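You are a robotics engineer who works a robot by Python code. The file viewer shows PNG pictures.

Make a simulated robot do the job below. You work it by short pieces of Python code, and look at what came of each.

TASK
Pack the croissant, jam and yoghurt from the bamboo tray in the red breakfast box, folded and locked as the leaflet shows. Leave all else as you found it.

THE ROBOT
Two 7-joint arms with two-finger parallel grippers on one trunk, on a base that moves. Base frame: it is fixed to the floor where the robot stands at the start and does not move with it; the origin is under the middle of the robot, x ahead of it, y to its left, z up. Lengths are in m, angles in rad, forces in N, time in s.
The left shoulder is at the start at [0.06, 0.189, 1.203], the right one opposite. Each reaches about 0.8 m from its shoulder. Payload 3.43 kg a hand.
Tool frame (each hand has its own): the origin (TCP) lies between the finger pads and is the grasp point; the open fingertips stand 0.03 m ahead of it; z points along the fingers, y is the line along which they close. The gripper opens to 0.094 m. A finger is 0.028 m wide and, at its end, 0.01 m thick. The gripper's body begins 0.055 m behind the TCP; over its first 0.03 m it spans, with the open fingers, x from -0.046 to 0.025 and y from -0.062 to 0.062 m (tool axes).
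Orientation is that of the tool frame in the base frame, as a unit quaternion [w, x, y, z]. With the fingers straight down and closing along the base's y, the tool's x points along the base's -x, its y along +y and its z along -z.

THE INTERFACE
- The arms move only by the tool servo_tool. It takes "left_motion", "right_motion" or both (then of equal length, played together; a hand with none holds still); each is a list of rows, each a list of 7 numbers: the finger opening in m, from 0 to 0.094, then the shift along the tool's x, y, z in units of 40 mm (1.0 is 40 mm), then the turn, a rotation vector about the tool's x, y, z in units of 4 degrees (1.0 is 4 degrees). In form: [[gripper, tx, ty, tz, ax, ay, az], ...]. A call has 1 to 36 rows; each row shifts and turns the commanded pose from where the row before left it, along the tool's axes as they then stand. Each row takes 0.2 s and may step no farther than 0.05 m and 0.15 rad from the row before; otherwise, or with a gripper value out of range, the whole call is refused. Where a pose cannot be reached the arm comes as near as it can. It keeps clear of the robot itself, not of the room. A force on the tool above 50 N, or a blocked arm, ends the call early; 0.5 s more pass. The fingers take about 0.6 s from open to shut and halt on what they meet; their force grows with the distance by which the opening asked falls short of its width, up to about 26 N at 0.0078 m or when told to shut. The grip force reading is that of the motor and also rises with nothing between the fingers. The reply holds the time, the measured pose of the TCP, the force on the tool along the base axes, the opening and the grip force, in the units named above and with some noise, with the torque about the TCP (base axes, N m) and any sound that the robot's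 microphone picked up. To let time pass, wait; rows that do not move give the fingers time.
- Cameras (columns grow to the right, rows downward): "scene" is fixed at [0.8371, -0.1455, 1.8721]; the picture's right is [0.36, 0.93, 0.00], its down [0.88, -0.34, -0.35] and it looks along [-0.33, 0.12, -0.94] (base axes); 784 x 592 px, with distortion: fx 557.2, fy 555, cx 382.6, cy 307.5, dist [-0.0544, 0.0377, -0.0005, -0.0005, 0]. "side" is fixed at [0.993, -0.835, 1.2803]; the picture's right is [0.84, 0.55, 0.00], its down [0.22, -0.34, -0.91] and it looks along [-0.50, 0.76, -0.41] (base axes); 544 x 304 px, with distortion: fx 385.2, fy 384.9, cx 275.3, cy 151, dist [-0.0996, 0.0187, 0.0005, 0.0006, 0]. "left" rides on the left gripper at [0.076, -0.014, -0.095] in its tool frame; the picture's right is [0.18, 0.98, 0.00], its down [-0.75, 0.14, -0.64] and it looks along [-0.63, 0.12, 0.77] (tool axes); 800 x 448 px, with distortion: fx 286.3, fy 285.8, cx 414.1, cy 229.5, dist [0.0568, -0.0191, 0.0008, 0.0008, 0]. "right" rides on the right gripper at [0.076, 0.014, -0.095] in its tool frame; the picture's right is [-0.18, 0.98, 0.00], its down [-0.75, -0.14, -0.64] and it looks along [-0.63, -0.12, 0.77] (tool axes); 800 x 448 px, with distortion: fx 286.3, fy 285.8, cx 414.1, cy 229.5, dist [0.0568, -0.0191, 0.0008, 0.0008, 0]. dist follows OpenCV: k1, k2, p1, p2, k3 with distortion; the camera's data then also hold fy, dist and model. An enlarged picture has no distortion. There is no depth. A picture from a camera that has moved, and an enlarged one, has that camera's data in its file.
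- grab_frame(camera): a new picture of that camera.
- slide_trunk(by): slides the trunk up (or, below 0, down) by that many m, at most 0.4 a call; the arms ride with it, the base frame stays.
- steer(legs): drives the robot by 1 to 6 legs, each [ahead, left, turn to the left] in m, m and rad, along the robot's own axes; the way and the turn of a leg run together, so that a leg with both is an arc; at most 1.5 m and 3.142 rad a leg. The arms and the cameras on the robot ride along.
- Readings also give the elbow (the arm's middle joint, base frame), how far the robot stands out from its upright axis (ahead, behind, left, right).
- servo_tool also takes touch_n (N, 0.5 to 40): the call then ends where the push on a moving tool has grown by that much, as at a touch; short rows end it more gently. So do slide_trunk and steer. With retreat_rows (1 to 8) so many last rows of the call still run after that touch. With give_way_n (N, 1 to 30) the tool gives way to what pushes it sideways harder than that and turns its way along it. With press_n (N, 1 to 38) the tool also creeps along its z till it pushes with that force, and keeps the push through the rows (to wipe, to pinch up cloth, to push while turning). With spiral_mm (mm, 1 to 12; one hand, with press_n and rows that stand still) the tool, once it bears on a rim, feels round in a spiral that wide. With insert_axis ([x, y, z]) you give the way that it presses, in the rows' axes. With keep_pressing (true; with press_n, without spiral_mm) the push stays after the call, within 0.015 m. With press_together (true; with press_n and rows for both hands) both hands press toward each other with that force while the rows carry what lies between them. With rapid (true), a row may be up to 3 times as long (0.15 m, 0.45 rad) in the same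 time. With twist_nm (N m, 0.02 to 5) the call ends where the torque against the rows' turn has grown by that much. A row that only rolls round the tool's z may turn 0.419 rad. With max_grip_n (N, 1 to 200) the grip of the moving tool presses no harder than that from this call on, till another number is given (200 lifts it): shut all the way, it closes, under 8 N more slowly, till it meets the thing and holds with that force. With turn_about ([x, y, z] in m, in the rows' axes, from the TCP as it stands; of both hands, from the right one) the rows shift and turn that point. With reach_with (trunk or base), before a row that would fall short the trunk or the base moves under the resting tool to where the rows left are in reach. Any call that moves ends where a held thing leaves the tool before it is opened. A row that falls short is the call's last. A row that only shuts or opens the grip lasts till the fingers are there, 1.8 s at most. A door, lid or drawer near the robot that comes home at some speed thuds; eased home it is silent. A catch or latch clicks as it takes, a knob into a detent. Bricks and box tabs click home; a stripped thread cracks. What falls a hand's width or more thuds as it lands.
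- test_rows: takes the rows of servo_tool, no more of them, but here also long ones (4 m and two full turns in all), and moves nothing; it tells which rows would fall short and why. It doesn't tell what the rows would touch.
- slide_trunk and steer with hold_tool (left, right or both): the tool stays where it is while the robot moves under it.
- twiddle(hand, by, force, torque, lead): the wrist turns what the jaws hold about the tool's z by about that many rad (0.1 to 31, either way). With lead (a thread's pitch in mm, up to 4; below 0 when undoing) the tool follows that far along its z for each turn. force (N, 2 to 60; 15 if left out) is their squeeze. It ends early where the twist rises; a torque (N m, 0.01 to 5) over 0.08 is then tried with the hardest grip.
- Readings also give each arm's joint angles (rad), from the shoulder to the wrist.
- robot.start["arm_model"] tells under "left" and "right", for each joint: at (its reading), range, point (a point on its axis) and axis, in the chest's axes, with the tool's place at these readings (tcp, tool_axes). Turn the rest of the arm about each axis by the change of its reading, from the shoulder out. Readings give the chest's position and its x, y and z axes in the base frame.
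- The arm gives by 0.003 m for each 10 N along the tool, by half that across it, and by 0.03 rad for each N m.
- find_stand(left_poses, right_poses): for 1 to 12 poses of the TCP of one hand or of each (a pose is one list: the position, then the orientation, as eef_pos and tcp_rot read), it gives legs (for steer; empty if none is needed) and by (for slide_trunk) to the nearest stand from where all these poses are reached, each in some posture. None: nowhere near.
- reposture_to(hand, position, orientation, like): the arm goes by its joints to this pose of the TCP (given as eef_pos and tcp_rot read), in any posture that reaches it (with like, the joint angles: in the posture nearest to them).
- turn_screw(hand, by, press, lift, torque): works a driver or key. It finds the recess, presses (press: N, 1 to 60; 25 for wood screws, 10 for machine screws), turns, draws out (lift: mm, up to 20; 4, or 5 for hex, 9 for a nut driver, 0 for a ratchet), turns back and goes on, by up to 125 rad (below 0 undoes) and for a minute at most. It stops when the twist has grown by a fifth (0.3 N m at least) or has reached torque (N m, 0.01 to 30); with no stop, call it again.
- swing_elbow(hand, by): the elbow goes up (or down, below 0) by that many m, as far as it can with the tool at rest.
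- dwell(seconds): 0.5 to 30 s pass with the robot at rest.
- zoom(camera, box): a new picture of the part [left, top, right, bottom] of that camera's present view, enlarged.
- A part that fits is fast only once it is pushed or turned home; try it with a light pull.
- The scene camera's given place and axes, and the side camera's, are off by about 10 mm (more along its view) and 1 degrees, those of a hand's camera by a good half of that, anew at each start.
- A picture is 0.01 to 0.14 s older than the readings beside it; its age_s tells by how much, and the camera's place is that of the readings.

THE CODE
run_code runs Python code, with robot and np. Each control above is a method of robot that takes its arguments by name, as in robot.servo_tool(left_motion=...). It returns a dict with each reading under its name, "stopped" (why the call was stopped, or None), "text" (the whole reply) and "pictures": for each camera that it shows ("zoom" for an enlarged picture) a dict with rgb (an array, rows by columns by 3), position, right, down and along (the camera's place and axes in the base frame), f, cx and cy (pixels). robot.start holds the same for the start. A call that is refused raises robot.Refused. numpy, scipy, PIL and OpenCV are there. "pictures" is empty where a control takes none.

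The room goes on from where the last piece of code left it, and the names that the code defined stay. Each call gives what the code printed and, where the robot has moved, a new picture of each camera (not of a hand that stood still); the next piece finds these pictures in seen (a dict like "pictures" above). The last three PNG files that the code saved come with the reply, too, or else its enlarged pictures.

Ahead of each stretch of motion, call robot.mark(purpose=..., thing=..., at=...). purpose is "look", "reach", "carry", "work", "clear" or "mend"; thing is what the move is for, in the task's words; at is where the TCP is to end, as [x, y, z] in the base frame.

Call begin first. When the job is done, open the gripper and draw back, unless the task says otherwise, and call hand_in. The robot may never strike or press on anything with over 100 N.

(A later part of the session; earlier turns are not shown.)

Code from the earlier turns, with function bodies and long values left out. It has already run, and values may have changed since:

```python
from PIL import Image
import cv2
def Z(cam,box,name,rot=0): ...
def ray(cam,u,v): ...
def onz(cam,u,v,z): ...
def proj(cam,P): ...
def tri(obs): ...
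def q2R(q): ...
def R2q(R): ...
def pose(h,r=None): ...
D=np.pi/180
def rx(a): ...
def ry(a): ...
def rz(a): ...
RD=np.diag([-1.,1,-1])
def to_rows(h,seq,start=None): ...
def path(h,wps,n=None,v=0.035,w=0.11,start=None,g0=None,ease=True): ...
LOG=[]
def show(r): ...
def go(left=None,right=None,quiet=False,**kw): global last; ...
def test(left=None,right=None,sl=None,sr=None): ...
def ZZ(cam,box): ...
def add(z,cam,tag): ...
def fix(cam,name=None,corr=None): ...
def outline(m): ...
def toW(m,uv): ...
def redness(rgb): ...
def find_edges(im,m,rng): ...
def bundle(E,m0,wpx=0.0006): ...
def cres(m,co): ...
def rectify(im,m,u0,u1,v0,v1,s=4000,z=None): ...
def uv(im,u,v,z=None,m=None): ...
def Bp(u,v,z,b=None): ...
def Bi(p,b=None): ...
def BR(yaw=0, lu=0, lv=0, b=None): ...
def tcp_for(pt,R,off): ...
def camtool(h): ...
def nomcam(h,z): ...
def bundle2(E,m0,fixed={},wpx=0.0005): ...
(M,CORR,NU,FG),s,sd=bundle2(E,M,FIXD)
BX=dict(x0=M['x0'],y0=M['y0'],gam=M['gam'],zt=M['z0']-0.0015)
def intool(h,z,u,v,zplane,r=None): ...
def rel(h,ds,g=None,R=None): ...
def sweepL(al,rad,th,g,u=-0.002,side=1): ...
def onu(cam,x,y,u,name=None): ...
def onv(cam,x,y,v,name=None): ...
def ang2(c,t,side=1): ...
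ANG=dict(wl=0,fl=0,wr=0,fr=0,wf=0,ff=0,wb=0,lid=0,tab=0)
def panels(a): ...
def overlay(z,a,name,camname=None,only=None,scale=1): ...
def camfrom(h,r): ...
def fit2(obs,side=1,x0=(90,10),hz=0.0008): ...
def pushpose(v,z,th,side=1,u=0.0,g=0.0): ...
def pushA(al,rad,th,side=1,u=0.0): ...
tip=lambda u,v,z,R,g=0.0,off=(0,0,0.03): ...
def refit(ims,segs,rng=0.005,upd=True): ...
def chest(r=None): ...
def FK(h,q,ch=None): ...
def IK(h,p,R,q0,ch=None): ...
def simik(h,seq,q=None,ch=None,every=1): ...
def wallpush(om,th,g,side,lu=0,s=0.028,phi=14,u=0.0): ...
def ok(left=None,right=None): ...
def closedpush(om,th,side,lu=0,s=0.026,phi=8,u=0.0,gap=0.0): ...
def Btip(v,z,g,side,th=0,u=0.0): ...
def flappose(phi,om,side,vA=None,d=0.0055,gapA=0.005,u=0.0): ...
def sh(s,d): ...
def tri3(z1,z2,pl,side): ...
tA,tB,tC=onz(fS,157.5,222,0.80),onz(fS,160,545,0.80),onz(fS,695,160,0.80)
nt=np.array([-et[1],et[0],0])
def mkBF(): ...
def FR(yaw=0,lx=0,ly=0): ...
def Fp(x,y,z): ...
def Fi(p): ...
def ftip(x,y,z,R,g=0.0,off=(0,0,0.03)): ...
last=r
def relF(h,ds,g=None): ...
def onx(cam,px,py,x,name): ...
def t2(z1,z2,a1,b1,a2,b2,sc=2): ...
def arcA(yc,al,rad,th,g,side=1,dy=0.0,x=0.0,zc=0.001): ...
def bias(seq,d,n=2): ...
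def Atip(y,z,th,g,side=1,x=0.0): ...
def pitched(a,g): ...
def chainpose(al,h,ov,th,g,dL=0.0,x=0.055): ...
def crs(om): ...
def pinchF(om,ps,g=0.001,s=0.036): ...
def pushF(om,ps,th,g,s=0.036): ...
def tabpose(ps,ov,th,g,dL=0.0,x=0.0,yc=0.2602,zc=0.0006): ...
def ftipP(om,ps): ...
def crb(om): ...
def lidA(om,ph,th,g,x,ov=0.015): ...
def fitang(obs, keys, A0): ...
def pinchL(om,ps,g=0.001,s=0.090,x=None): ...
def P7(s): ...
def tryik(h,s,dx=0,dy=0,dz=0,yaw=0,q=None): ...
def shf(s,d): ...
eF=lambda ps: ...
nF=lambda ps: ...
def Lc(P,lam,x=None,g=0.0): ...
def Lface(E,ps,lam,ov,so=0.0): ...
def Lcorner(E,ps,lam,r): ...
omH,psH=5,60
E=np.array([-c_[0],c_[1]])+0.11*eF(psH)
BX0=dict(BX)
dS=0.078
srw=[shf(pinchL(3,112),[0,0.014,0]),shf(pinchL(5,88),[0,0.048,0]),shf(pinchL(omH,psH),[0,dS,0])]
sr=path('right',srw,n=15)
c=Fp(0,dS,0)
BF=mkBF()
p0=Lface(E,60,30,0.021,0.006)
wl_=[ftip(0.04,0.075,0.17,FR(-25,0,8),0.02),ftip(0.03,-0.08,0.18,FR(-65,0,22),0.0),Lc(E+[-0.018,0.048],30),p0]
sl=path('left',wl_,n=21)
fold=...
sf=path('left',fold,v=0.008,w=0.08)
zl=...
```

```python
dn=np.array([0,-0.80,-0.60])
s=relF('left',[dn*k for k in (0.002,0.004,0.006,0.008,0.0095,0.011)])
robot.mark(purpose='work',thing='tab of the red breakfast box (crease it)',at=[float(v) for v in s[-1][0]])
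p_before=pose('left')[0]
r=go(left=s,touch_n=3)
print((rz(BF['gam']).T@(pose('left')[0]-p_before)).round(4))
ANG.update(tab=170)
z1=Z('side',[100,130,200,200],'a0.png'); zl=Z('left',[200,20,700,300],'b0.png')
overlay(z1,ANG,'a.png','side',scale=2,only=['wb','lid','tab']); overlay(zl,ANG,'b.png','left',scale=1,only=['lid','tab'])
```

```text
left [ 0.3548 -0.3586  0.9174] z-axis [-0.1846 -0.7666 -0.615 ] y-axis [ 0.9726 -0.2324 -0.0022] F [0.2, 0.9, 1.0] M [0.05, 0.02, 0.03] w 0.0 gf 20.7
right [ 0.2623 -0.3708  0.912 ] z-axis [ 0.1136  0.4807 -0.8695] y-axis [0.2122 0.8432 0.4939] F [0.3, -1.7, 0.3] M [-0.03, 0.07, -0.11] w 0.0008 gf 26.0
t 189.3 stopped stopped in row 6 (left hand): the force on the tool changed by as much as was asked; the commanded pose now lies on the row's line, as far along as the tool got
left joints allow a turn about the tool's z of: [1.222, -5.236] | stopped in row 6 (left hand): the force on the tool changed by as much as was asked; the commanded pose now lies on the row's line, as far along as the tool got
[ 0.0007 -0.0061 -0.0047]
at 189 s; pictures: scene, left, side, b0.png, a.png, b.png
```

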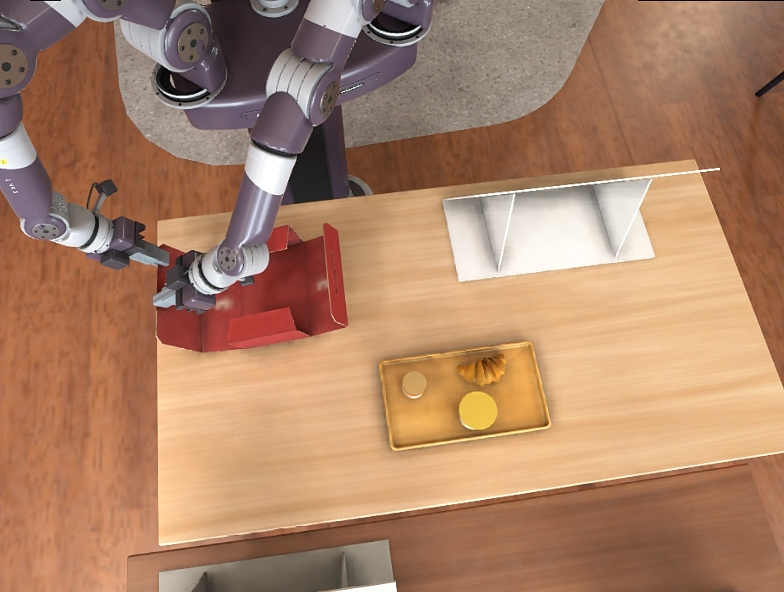

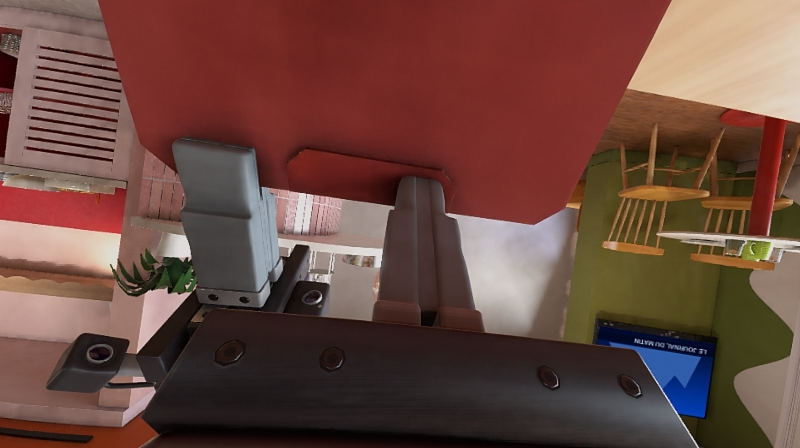

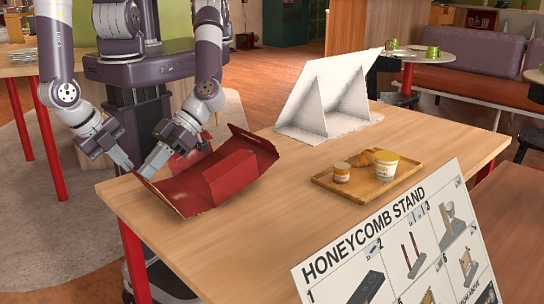

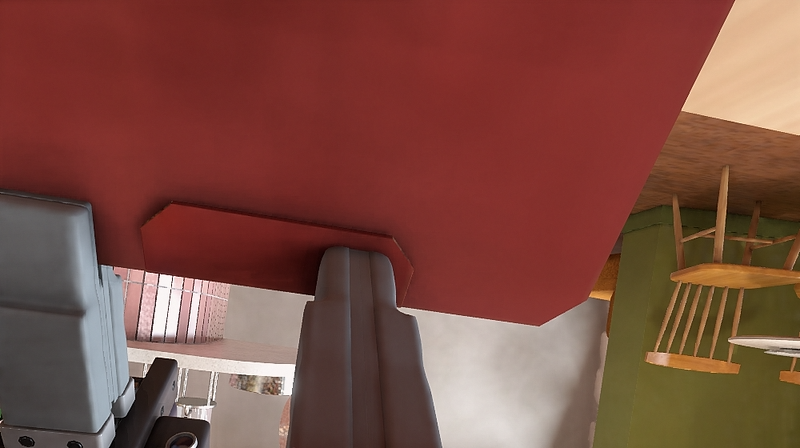

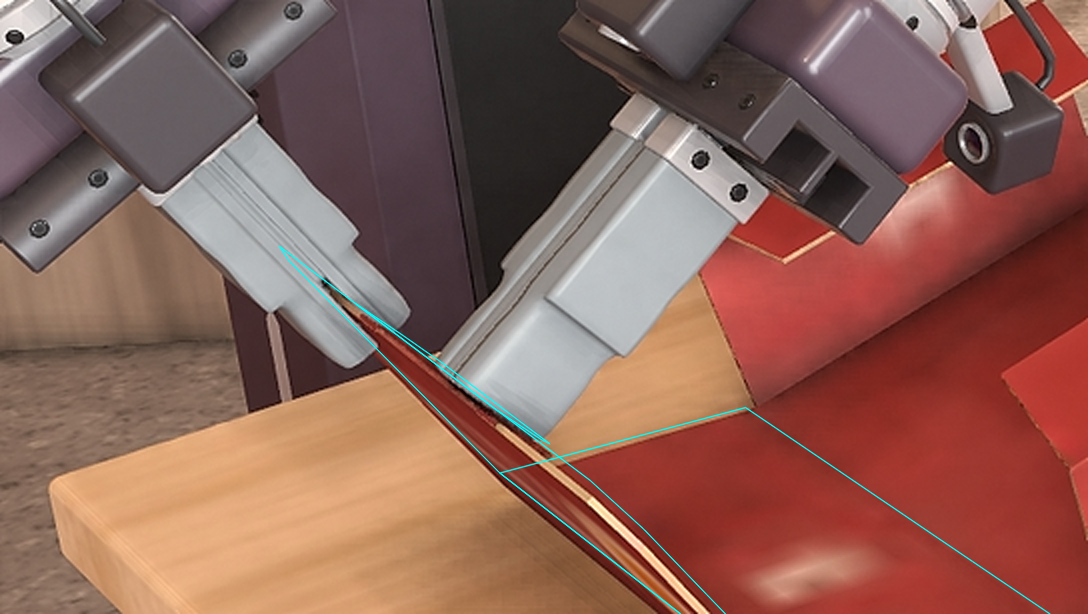

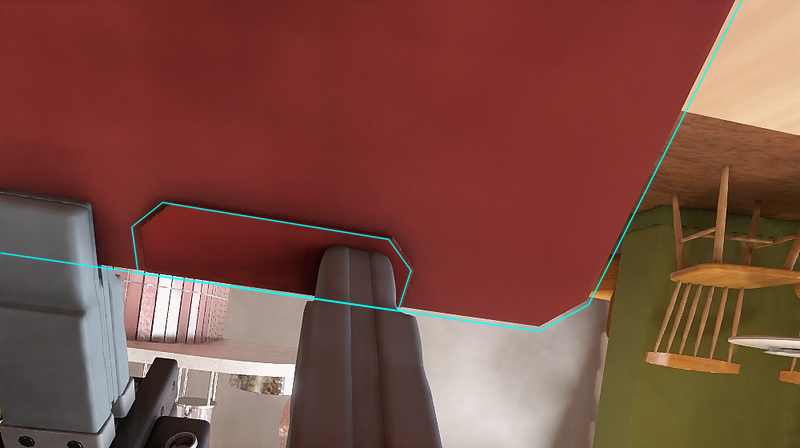

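```python
bA=np.array([0.434,0.178,1.063]); bB=bA+0.45*np.array([0.2253,0.9743,0]); bC=np.array([0.27,0.21,0.80])
def segd(a,b,c,d,n=25):
    P=np.linspace(a,b,n); Q=np.linspace(c,d,n); return np.min(np.linalg.norm(P[:,None]-Q[None],axis=2))
def board_clear(seq,dx=0,q=None,every=2):
    q=np.array(last['left_joint angles']) if q is None else q; c,Rc=chest(); out=[]
    for i,(p,R,g) in enumerate(seq):
        if i%every and i<len(seq)-1: continue
        ch=(c+[dx,0,0],Rc); q,ep,er=IK('left',p,R,q,ch); pts=FK('left',q,ch)[2]
        cam=p+R@[0.076,-0.014,-0.095]
        ds=[min(segd(a,b,bA,bB),segd(a,b,bA,bC)) for a,b in ((pts[1],pts[3]),(pts[3],pts[5]),(pts[5],p),(cam,cam))]
        out.append(ds)
    print('min dist to board edges: upper arm, forearm, hand, cam',np.min(out,0).round(3)); return q
p,R=pose('left'); tipF=Fi(p+0.03*R[:,2]); print(tipF)
wl_=[(p-0.035*R[:,2],R,0.0),ftip(0.04,-0.07,0.175,FR(-90,0,36),0.02),ftip(0.10,0.16,0.17,FR(-89,0,12),0.06),(np.array([0.560,0.137,0.94]),FR(-88,0,0),0.075)]
sl=path('left',wl_,v=0.036); print(len(sl))
q=board_clear(sl)
sr=path('right',[shf(pinchL(12,67),[0,-0.015,0]),shf(pinchL(20,76),[0,-0.035,0])],n=9); sr=[(pose('right')[0],pose('right')[1],0.001)]*3+sr
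test(left=sl,right=sr)
z1=Z('side',[80,60,240,304],'a.png'); z2=Z('scene',[200,60,420,230],'b.png')
```

```text
[ 0.0232 -0.2014  0.0987]
18
min dist to board edges: upper arm, forearm, hand, cam [0.257 0.144 0.133 0.117]
every row is in reach
at 189 s; pictures: scene, side, a.png, b.png
```

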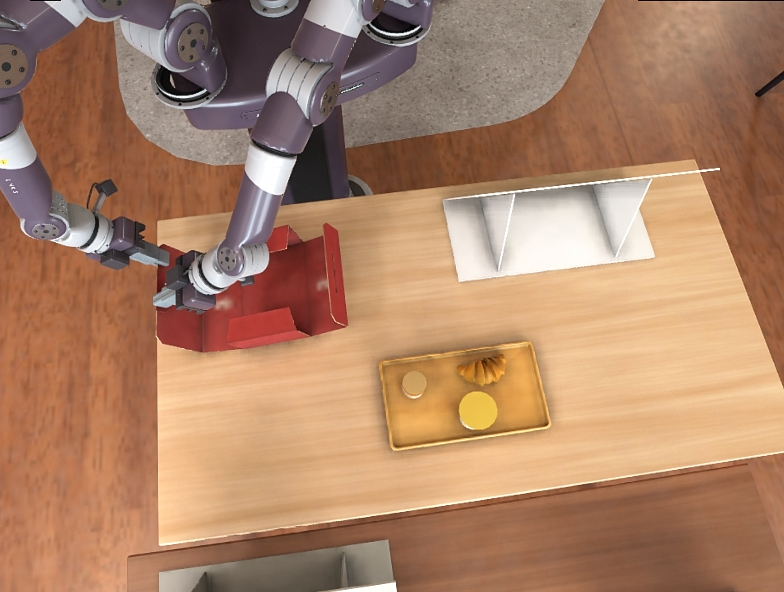

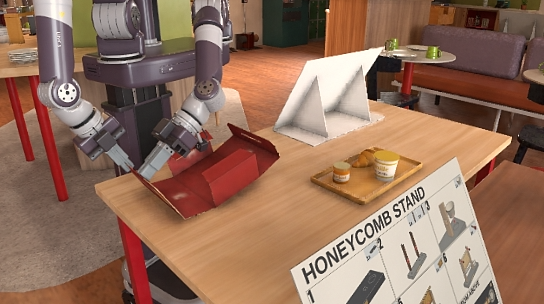

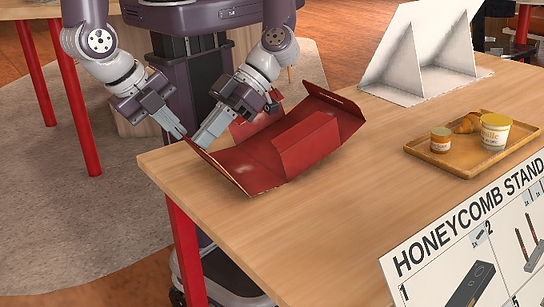

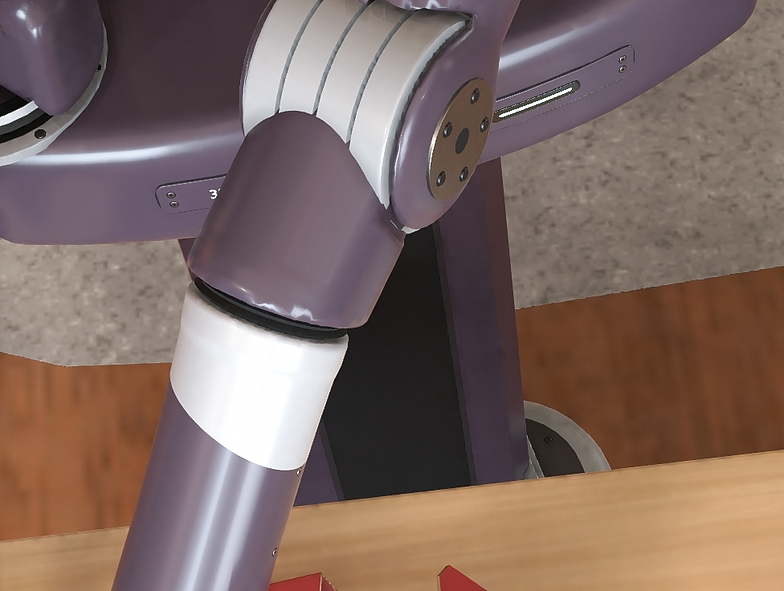

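```python
robot.mark(purpose='reach',thing='croissant',at=[float(v) for v in sl[-1][0]])
r=go(left=sl,right=sr)
c=Fp(0,-0.035,0); BX.update(x0=c[0],y0=c[1]); BF=mkBF()
print(r['right_joint angles'])
ANG.update(wb=20,lid=56,tab=92)
z1=Z('side',[100,120,290,235],'a0.png'); z2=Z('scene',[130,200,360,380],'b0.png')
overlay(z1,ANG,'a.png','side',scale=2); overlay(z2,ANG,'b.png','scene',scale=1)
```

```text
left [0.5607 0.135  0.9394] z-axis [-0.0018 -0.0041 -1.    ] y-axis [ 0.9807 -0.1957 -0.001 ] F [0.4, 0.1, 0.3] M [0.0, 0.01, -0.06] w 0.0749 gf 0.2
right [ 0.2582 -0.3671  0.9444] z-axis [ 0.0574  0.2391 -0.9693] y-axis [0.2191 0.9442 0.2459] F [-0.4, -0.6, -0.3] M [0.0, 0.01, -0.02] w 0.0008 gf 25.6
t 193.7 stopped None
left joints allow a turn about the tool's z of: [1.222, -4.538] | right joints allow a turn about the tool's z of: [1.047, -5.236]
[0.888, 0.244, 0.845, 1.815, -2.653, -0.435, 2.016]
at 194 s; pictures: scene, right, left, side, b0.png, a.png, b.png
```

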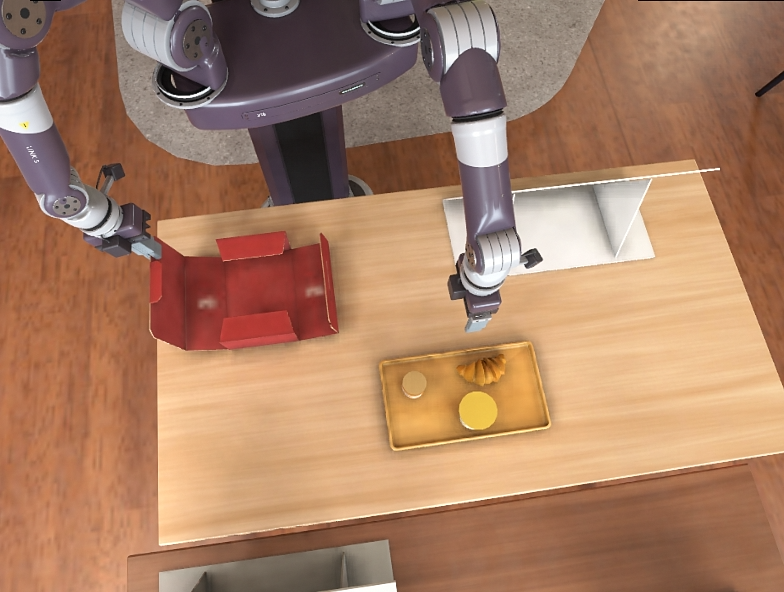

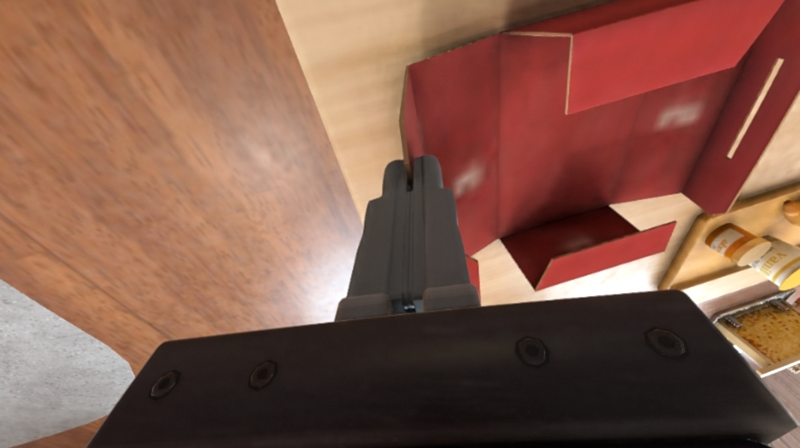

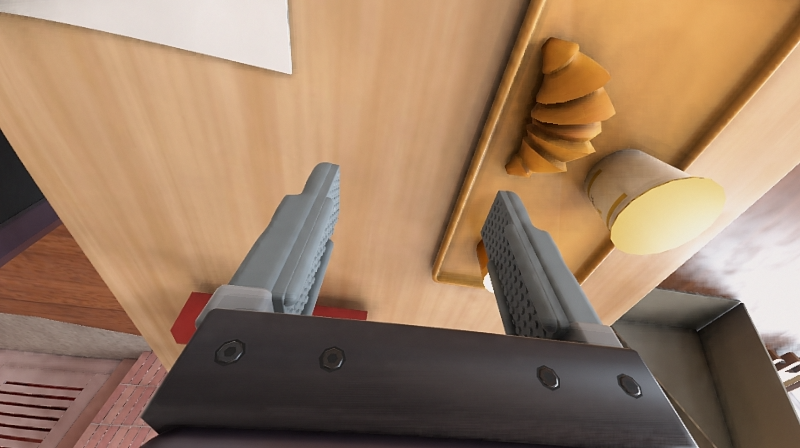

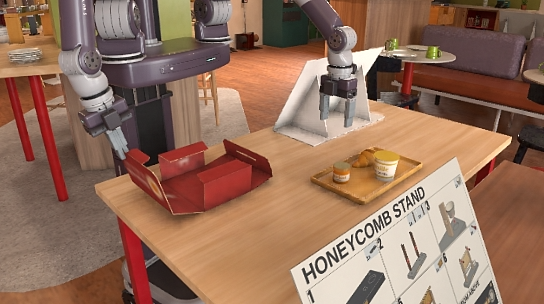

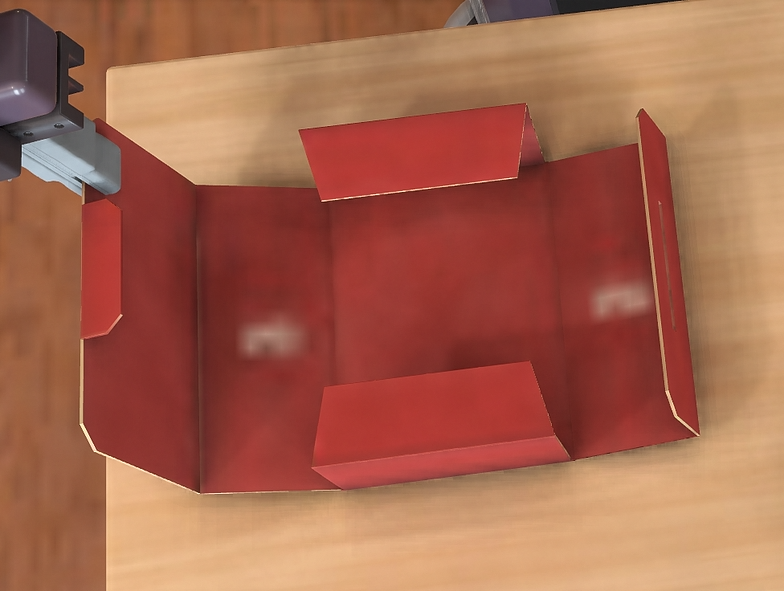

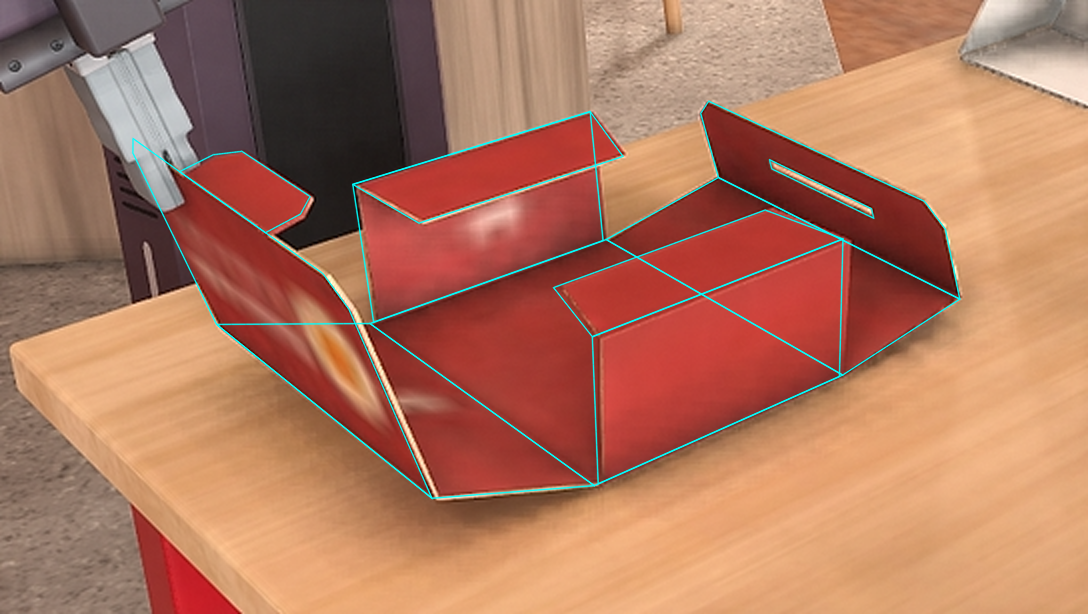

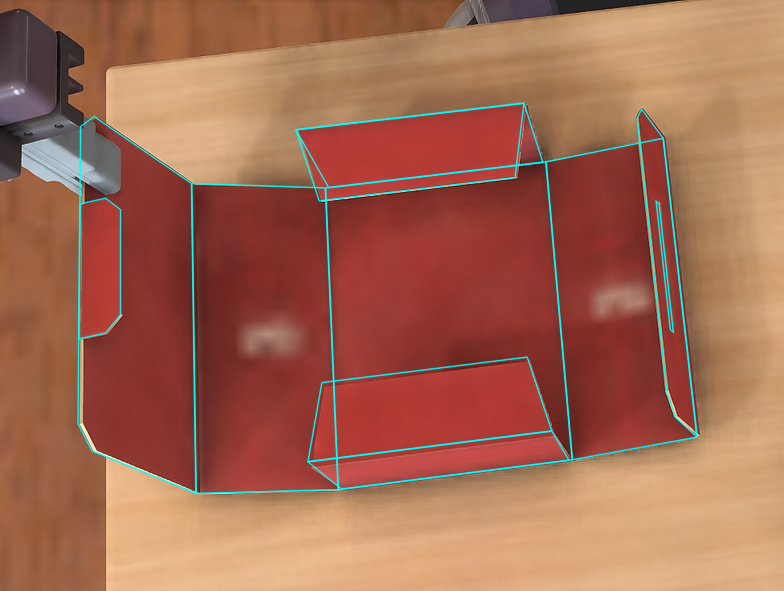

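```python
z1=Z('side',[90,70,230,150],'a.png'); z2=Z('scene',[220,100,400,235],'b.png'); z3=Z('side',[80,205,260,304],'c.png')
Image.fromarray(cv2.resize(z1['rgb'],None,fx=2,fy=2,interpolation=cv2.INTER_CUBIC)).save('a.png')
Image.fromarray(cv2.resize(z3['rgb'],None,fx=2,fy=2,interpolation=cv2.INTER_CUBIC)).save('c.png')
```

```text
at 194 s; pictures: b.png, a.png, c.png
```

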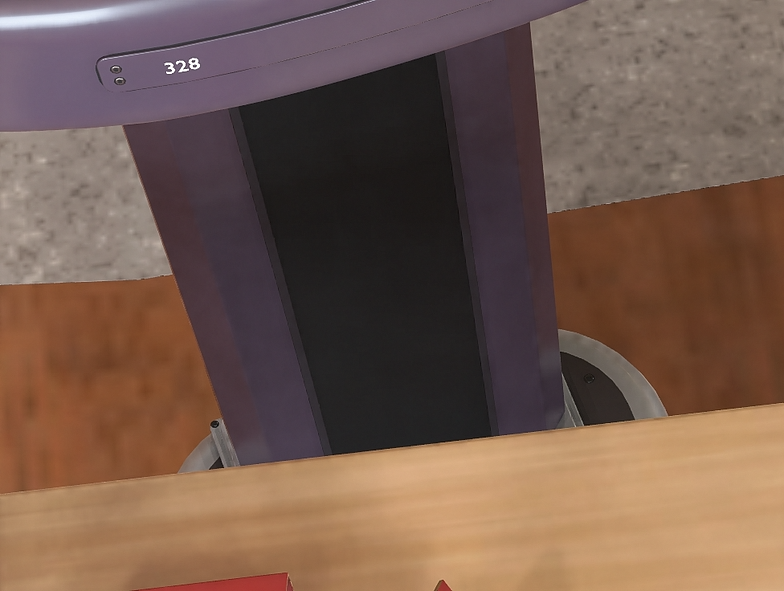

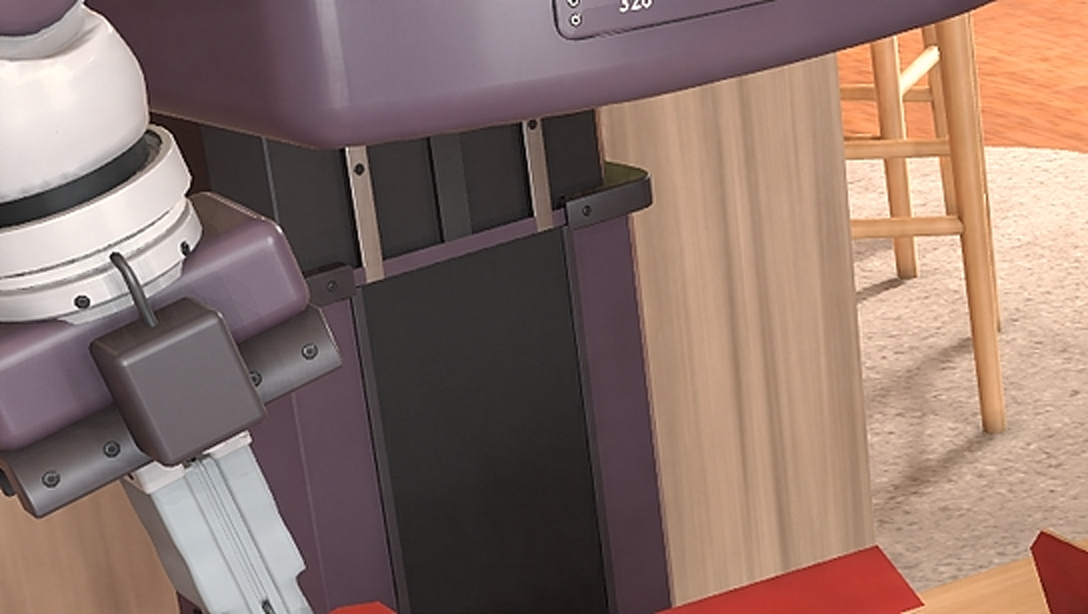

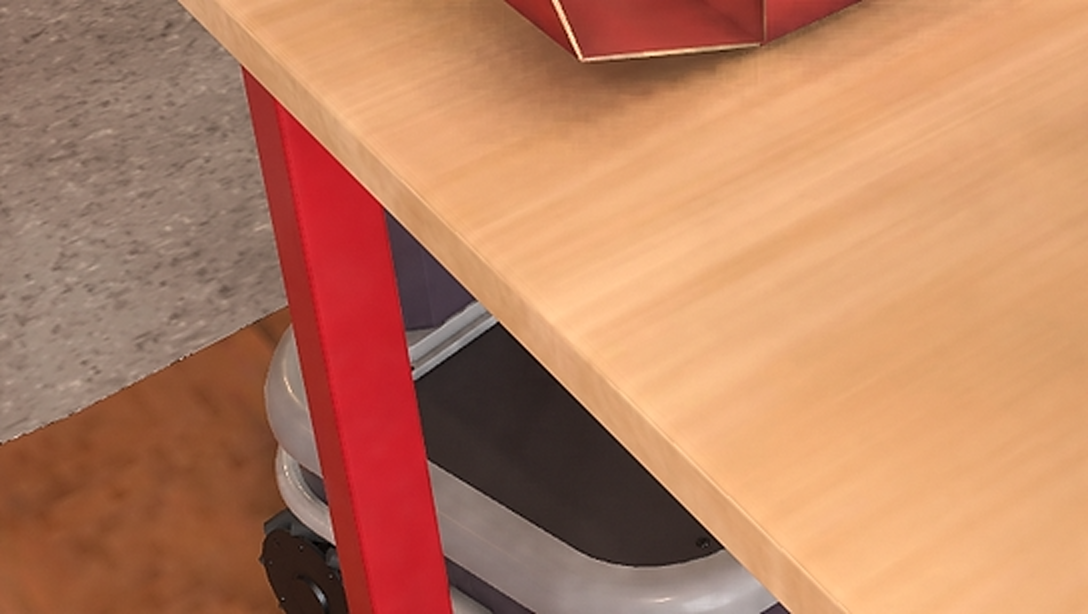

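```python
def vline(a,b,c,d):
    o1,d1=ray(fix(z1,'side'),a/2,b/2); o2,d2=ray(fix(z2,'scene'),c,d)
    t=np.linalg.solve(np.stack([d1[:2],-d2[:2]],1),(o2-o1)[:2]); return (o1+d1*t[0]).round(3),(o2+d2*t[1]).round(3)
print('panel right edge',vline(385,450,285,270)); print('panel left edge',vline(588,430,465,250))
def edgex(y): return tA[0]+(y-tA[1])*nt[0]/nt[1]
print([round(edgex(y),3) for y in (-0.13,-0.06,0.06)])
# base deck corner seen in the side picture, at a few guessed deck heights
for zz in (0.18,0.22,0.26):
    o,d=ray(fix(z3,'side'),640/2,590/2); print(zz,(o+d*(zz-o[2])/d[2]).round(3),end=' ')
    o,d=ray(fix(z3,'side'),275/2,410/2); print((o+d*(zz-o[2])/d[2]).round(3))
```

```text
panel right edge (array([-0.095, -0.056,  0.813]), array([-0.095, -0.056,  0.567]))
panel left edge (array([-0.092,  0.059,  0.788]), array([-0.092,  0.059,  0.535]))
[np.float64(0.176), np.float64(0.192), np.float64(0.22)]
0.18 [ 0.123 -0.131  0.18 ] [-0.21  -0.157  0.18 ]
0.22 [ 0.155 -0.157  0.22 ] [-0.166 -0.181  0.22 ]
0.26 [ 0.186 -0.182  0.26 ] [-0.123 -0.206  0.26 ]
at 194 s; pictures: none, as the robot has not moved
```

```python
pR0=pose('right')
robot.mark(purpose='reach',thing='croissant',at=[0.675,0.135,0.94])
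r=robot.steer(legs=[[0.115,0,0]]); last=r; LOG.append(r); show(r)
print([l for l in r['text'].split('\n') if l.startswith(('robot x','chest p'))])
pR1=pose('right'); dR=pR1[1]@pR0[1].T; dyaw=np.arctan2(dR[1,0],dR[0,0])
c=pR1[0]+rz(dyaw)@(Fp(0,0,0)-pR0[0]); BX.update(x0=c[0],y0=c[1],gam=BX['gam']+dyaw); BF=mkBF(); print(BX)
ANG.update(wl=84)
z1=Z('side',[130,130,330,255],'a0.png'); z2=Z('scene',[130,240,360,420],'b0.png')
overlay(z1,ANG,'a.png','side',scale=2); overlay(z2,ANG,'b.png','scene',scale=1)
```

```text
left [0.6723 0.1352 0.9403] z-axis [ 0.0044  0.001  -1.    ] y-axis [ 0.9807 -0.1957  0.0041] F [-0.1, -0.4, 0.2] M [-0.01, 0.03, -0.02] w 0.0749 gf 0.0
right [ 0.3731 -0.3668  0.9476] z-axis [ 0.053   0.2357 -0.9704] y-axis [0.2197 0.9452 0.2416] F [0.3, 0.2, 1.0] M [0.04, 0.04, -0.01] w 0.0008 gf 26.2
t 195.6 stopped None
['robot x, y, heading: [0.1112, -0.0035, 0.004]', 'chest position: [0.1152, -0.001, 1.2018]']
{'x0': np.float64(0.4799722966032116), 'y0': np.float64(-0.21401860507128903), 'gam': np.float64(-1.8035756925804842), 'zt': 0.8003}
at 196 s; pictures: scene, right, left, side, b0.png, a.png, b.png
```

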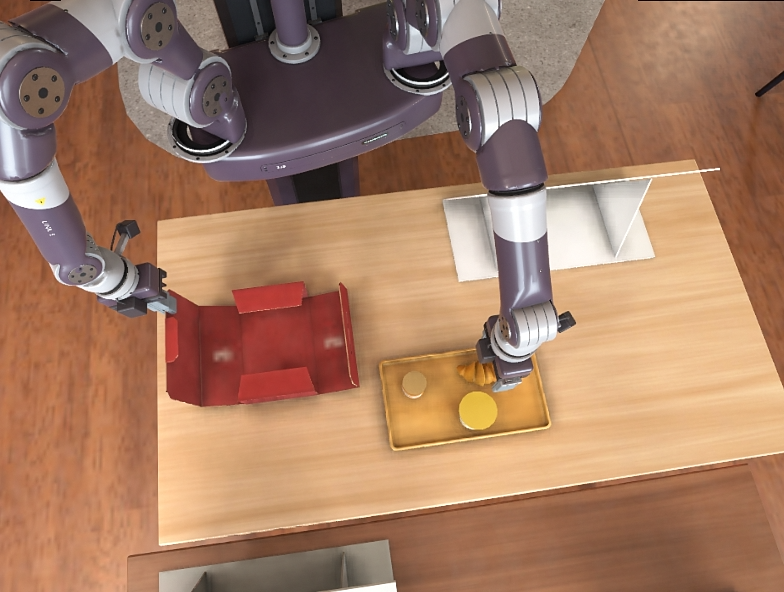

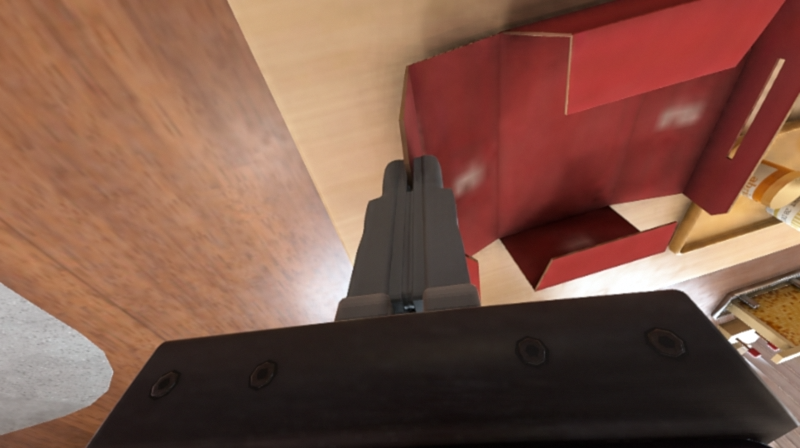

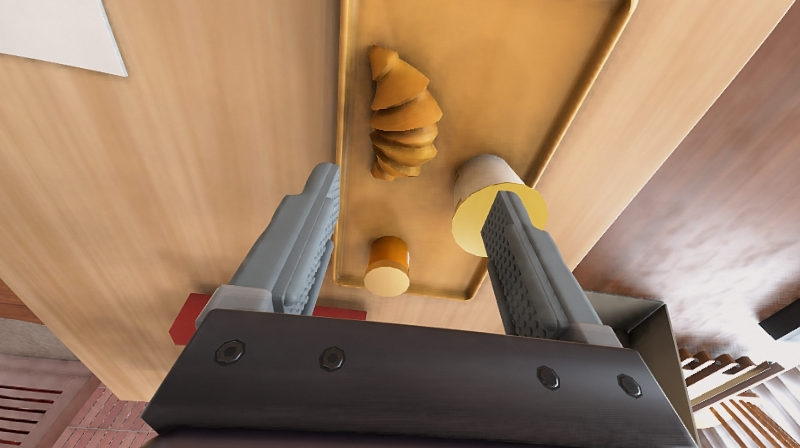

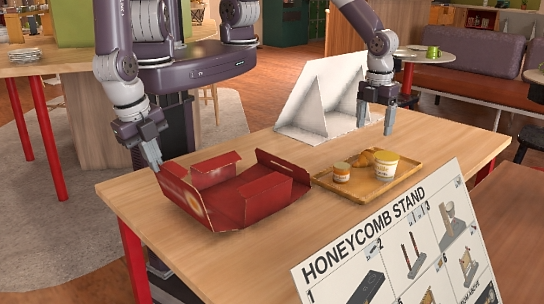

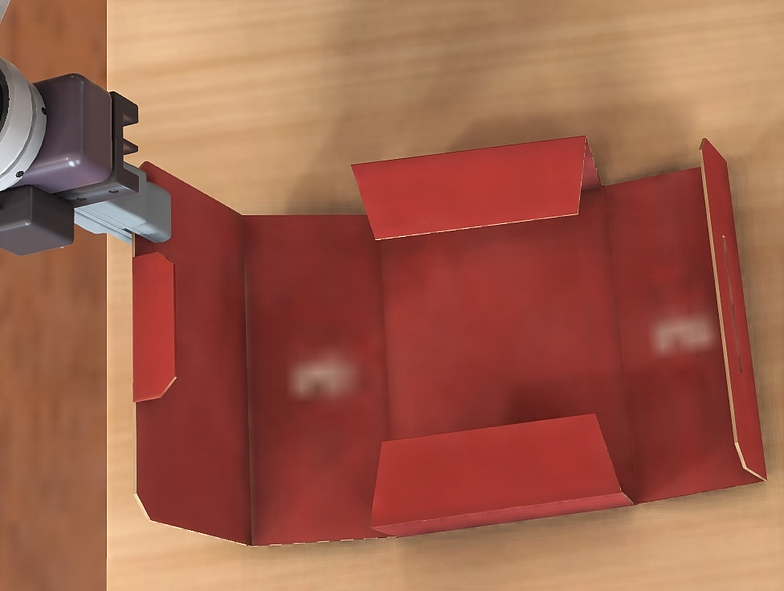

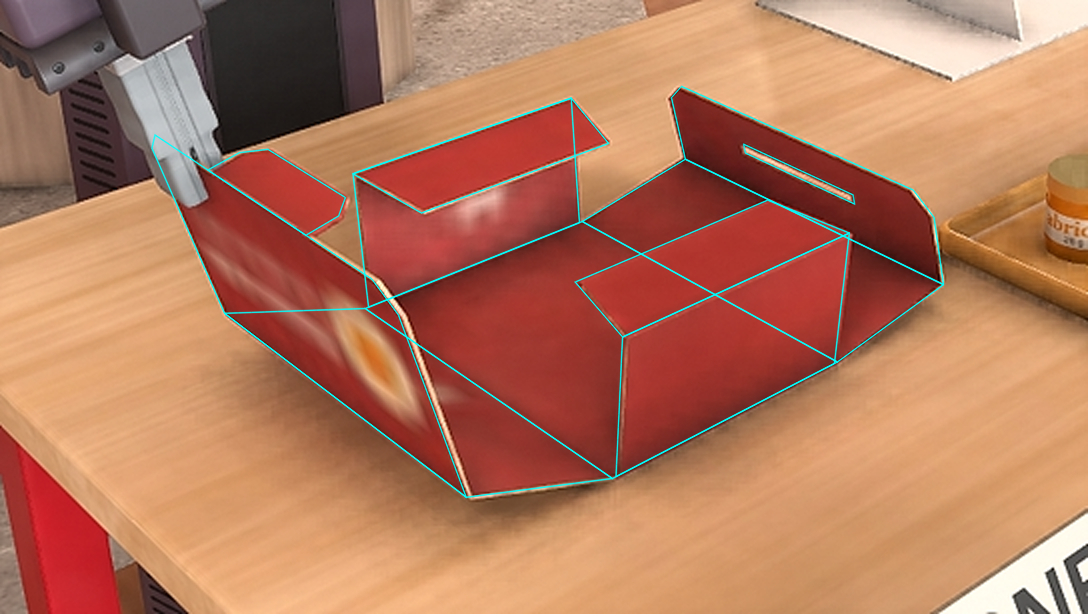

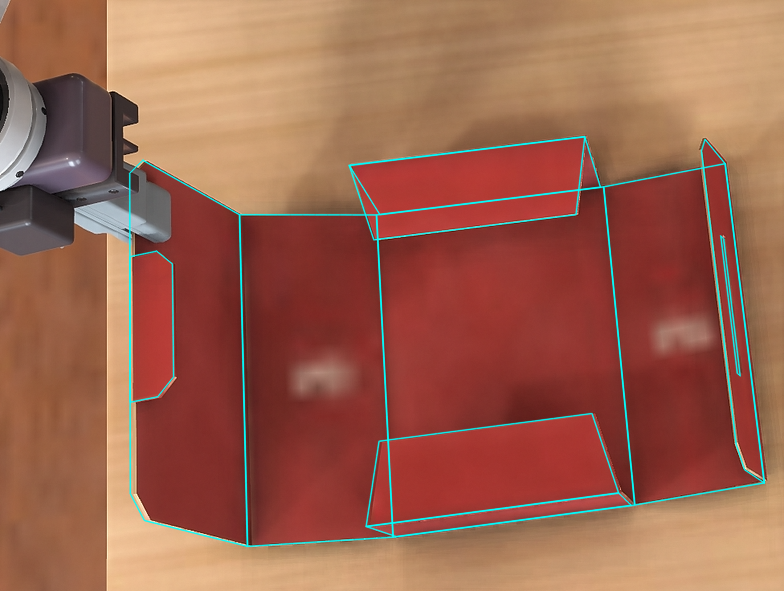

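```python
zl=dict(Z('left',[290,20,610,320],'a0.png')); zs=dict(Z('scene',[385,335,535,448],'b0.png')); zd=dict(Z('side',[320,135,410,195],'c0.png'))
def grid(z,cam,zp,name,scale=1,xs=np.arange(0.62,0.781,0.02),ys=np.arange(-0.02,0.201,0.02)):
    c=fix(z,cam); im=np.ascontiguousarray(z['rgb'].copy())
    if scale!=1: im=cv2.resize(im,None,fx=scale,fy=scale,interpolation=cv2.INTER_CUBIC)
    for x in xs:
        for y in ys:
            u,v=(proj(c,np.array([[x,y,zp]]))[0]+.5)*scale-.5
            if abs(u)<3000 and abs(v)<3000: cv2.circle(im,(int(round(u)),int(round(v))),2,(0,255,255) if not(abs(x-0.66)<1e-6 or abs(y-0.14)<1e-6) else (255,0,255),-1)
    Image.fromarray(im).save(name)
grid(zl,'left',0.82,'a.png',scale=2); grid(zs,'scene',0.82,'b.png'); Image.fromarray(cv2.resize(zd['rgb'],None,fx=2,fy=2,interpolation=cv2.INTER_CUBIC)).save('c.png')
```

```text
at 196 s; pictures: a.png, b.png, c.png
```

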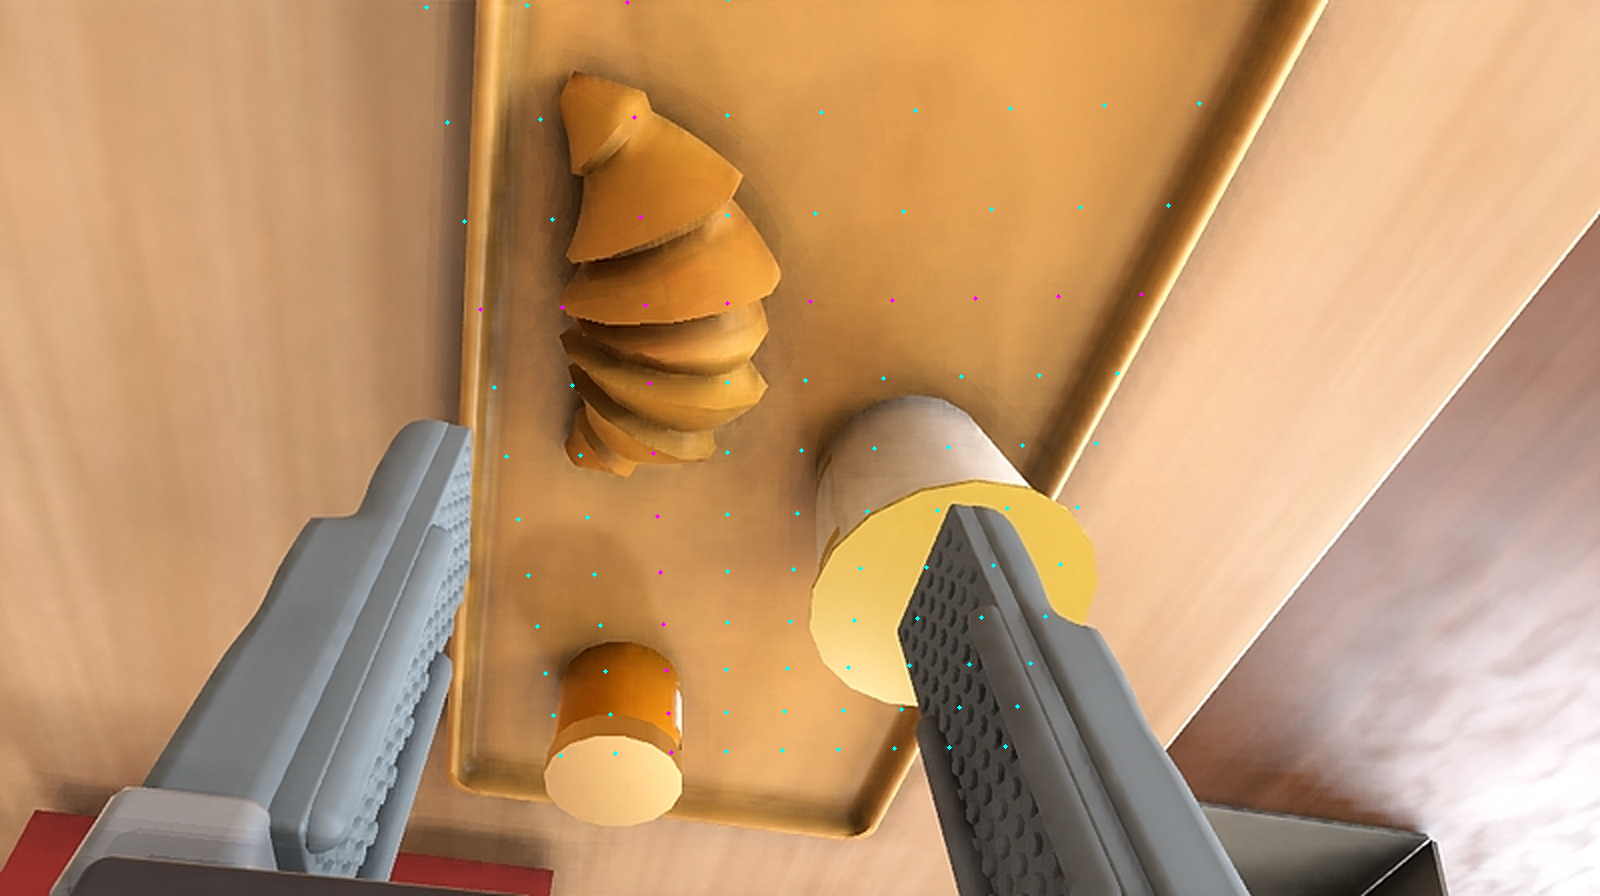

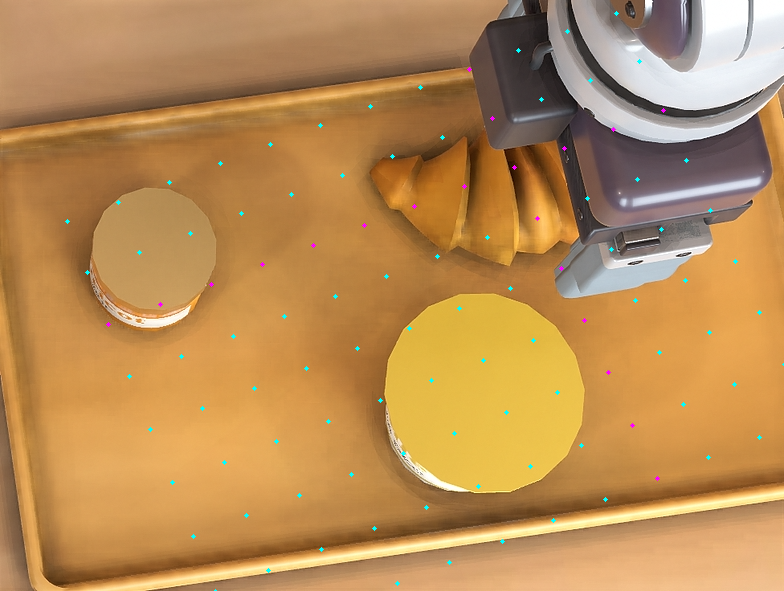

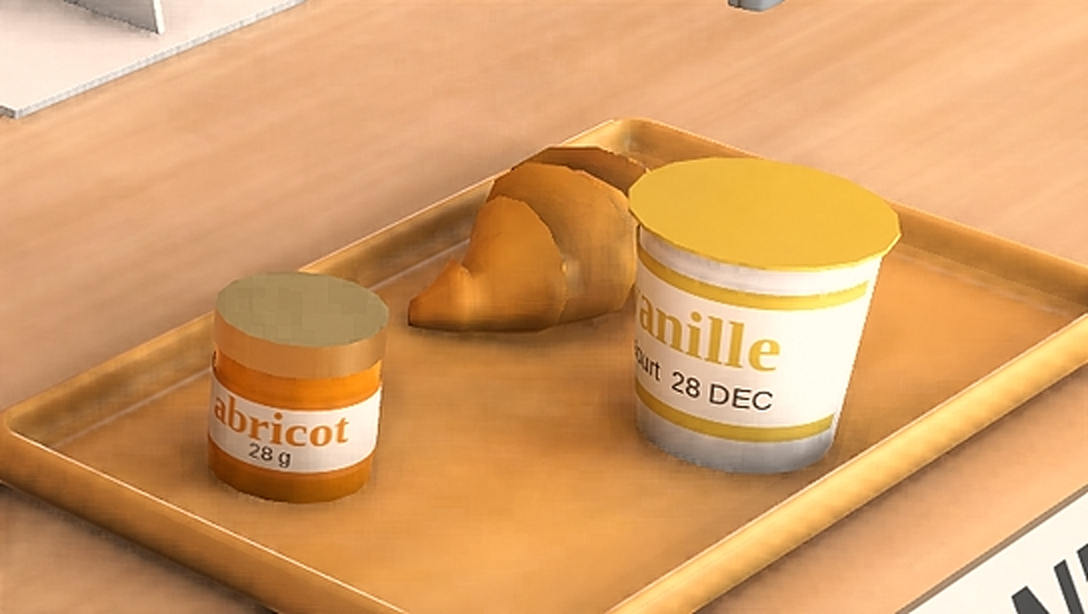

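```python
o,d=ray(fix(zd,'side'),570/2,147/2); t=(0.143-o[1])/d[1]; print('croissant top',(o+d*t).round(4))
Rc=rz(-(90+4)*D)@RD
pc=np.array([0.666,0.140,0.844])
sl=path('left',[(pc+[0,0,0.05],Rc,0.067),(pc,Rc,0.066)],v=0.025)
if ok(left=sl):
    robot.mark(purpose='reach',thing='croissant',at=[float(v) for v in pc])
    r=go(left=sl)
    Z('side',[320,115,420,195],'a.png')
```

```text
croissant top [0.6628 0.143  0.8459]
every row is in reach
left [0.6676 0.1398 0.8455] z-axis [-0.0011  0.0071 -1.    ] y-axis [ 0.997  -0.0777 -0.0017] F [1.0, 1.8, 5.2] M [0.08, 0.2, -0.03] w 0.0668 gf 0.0
right [ 0.3728 -0.3667  0.9476] z-axis [ 0.053   0.2357 -0.9704] y-axis [0.2197 0.9452 0.2416] F [-0.7, -1.0, -1.0] M [-0.03, 0.02, -0.04] w 0.0008 gf 26.0
t 197.1 stopped None
left joints allow a turn about the tool's z of: [1.396, -4.538]
at 197 s; pictures: scene, left, side, a.png
```

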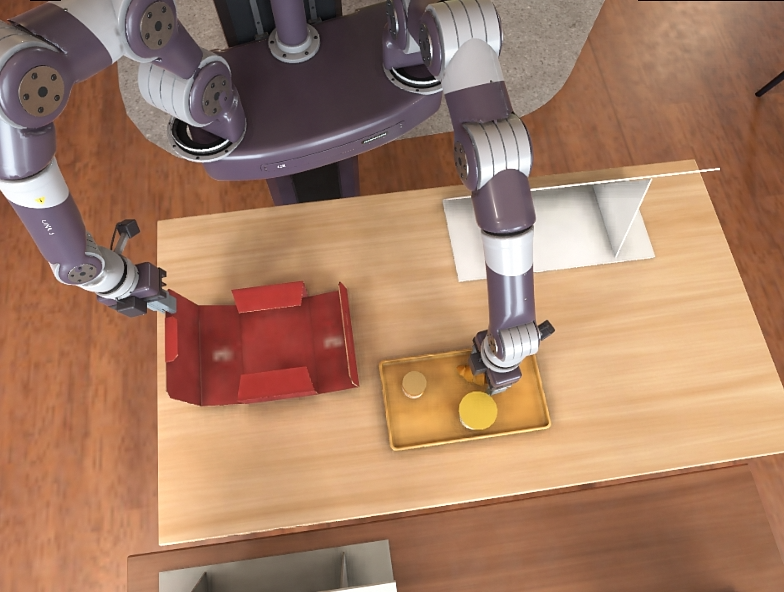

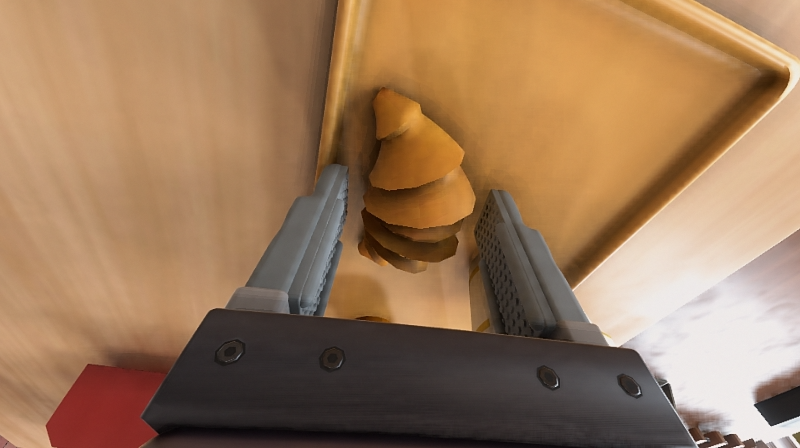

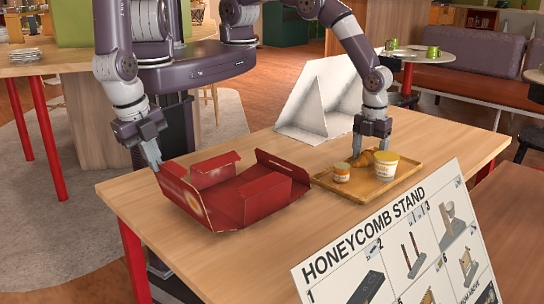

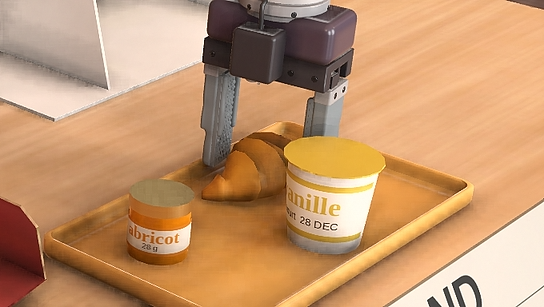

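```python
p,R=pose('left')
s=[(p+[0,0,0.004],R,0.0668),(p+[0,0,0.004],R,0.058),(p+[-0.0005,0,0.001],R,0.0)]+[(p+[-0.0005,0,0.001],R,0.0)]*3
robot.mark(purpose='reach',thing='croissant',at=[float(v) for v in p])
r=go(left=s,max_grip_n=4)
```

```text
left [0.6671 0.1389 0.8442] z-axis [-0.0042  0.0016 -1.    ] y-axis [ 0.9977 -0.0678 -0.0043] F [-0.1, 0.0, 0.4] M [0.03, -0.02, -0.03] w 0.0486 gf 4.1
right [ 0.3734 -0.3668  0.9475] z-axis [ 0.053   0.2357 -0.9704] y-axis [0.2197 0.9452 0.2416] F [0.0, -0.1, 0.3] M [-0.01, 0.02, 0.02] w 0.0008 gf 25.6
t 199.2 stopped None
left joints allow a turn about the tool's z of: [1.396, -4.538]
at 199 s; pictures: scene, left, side
```

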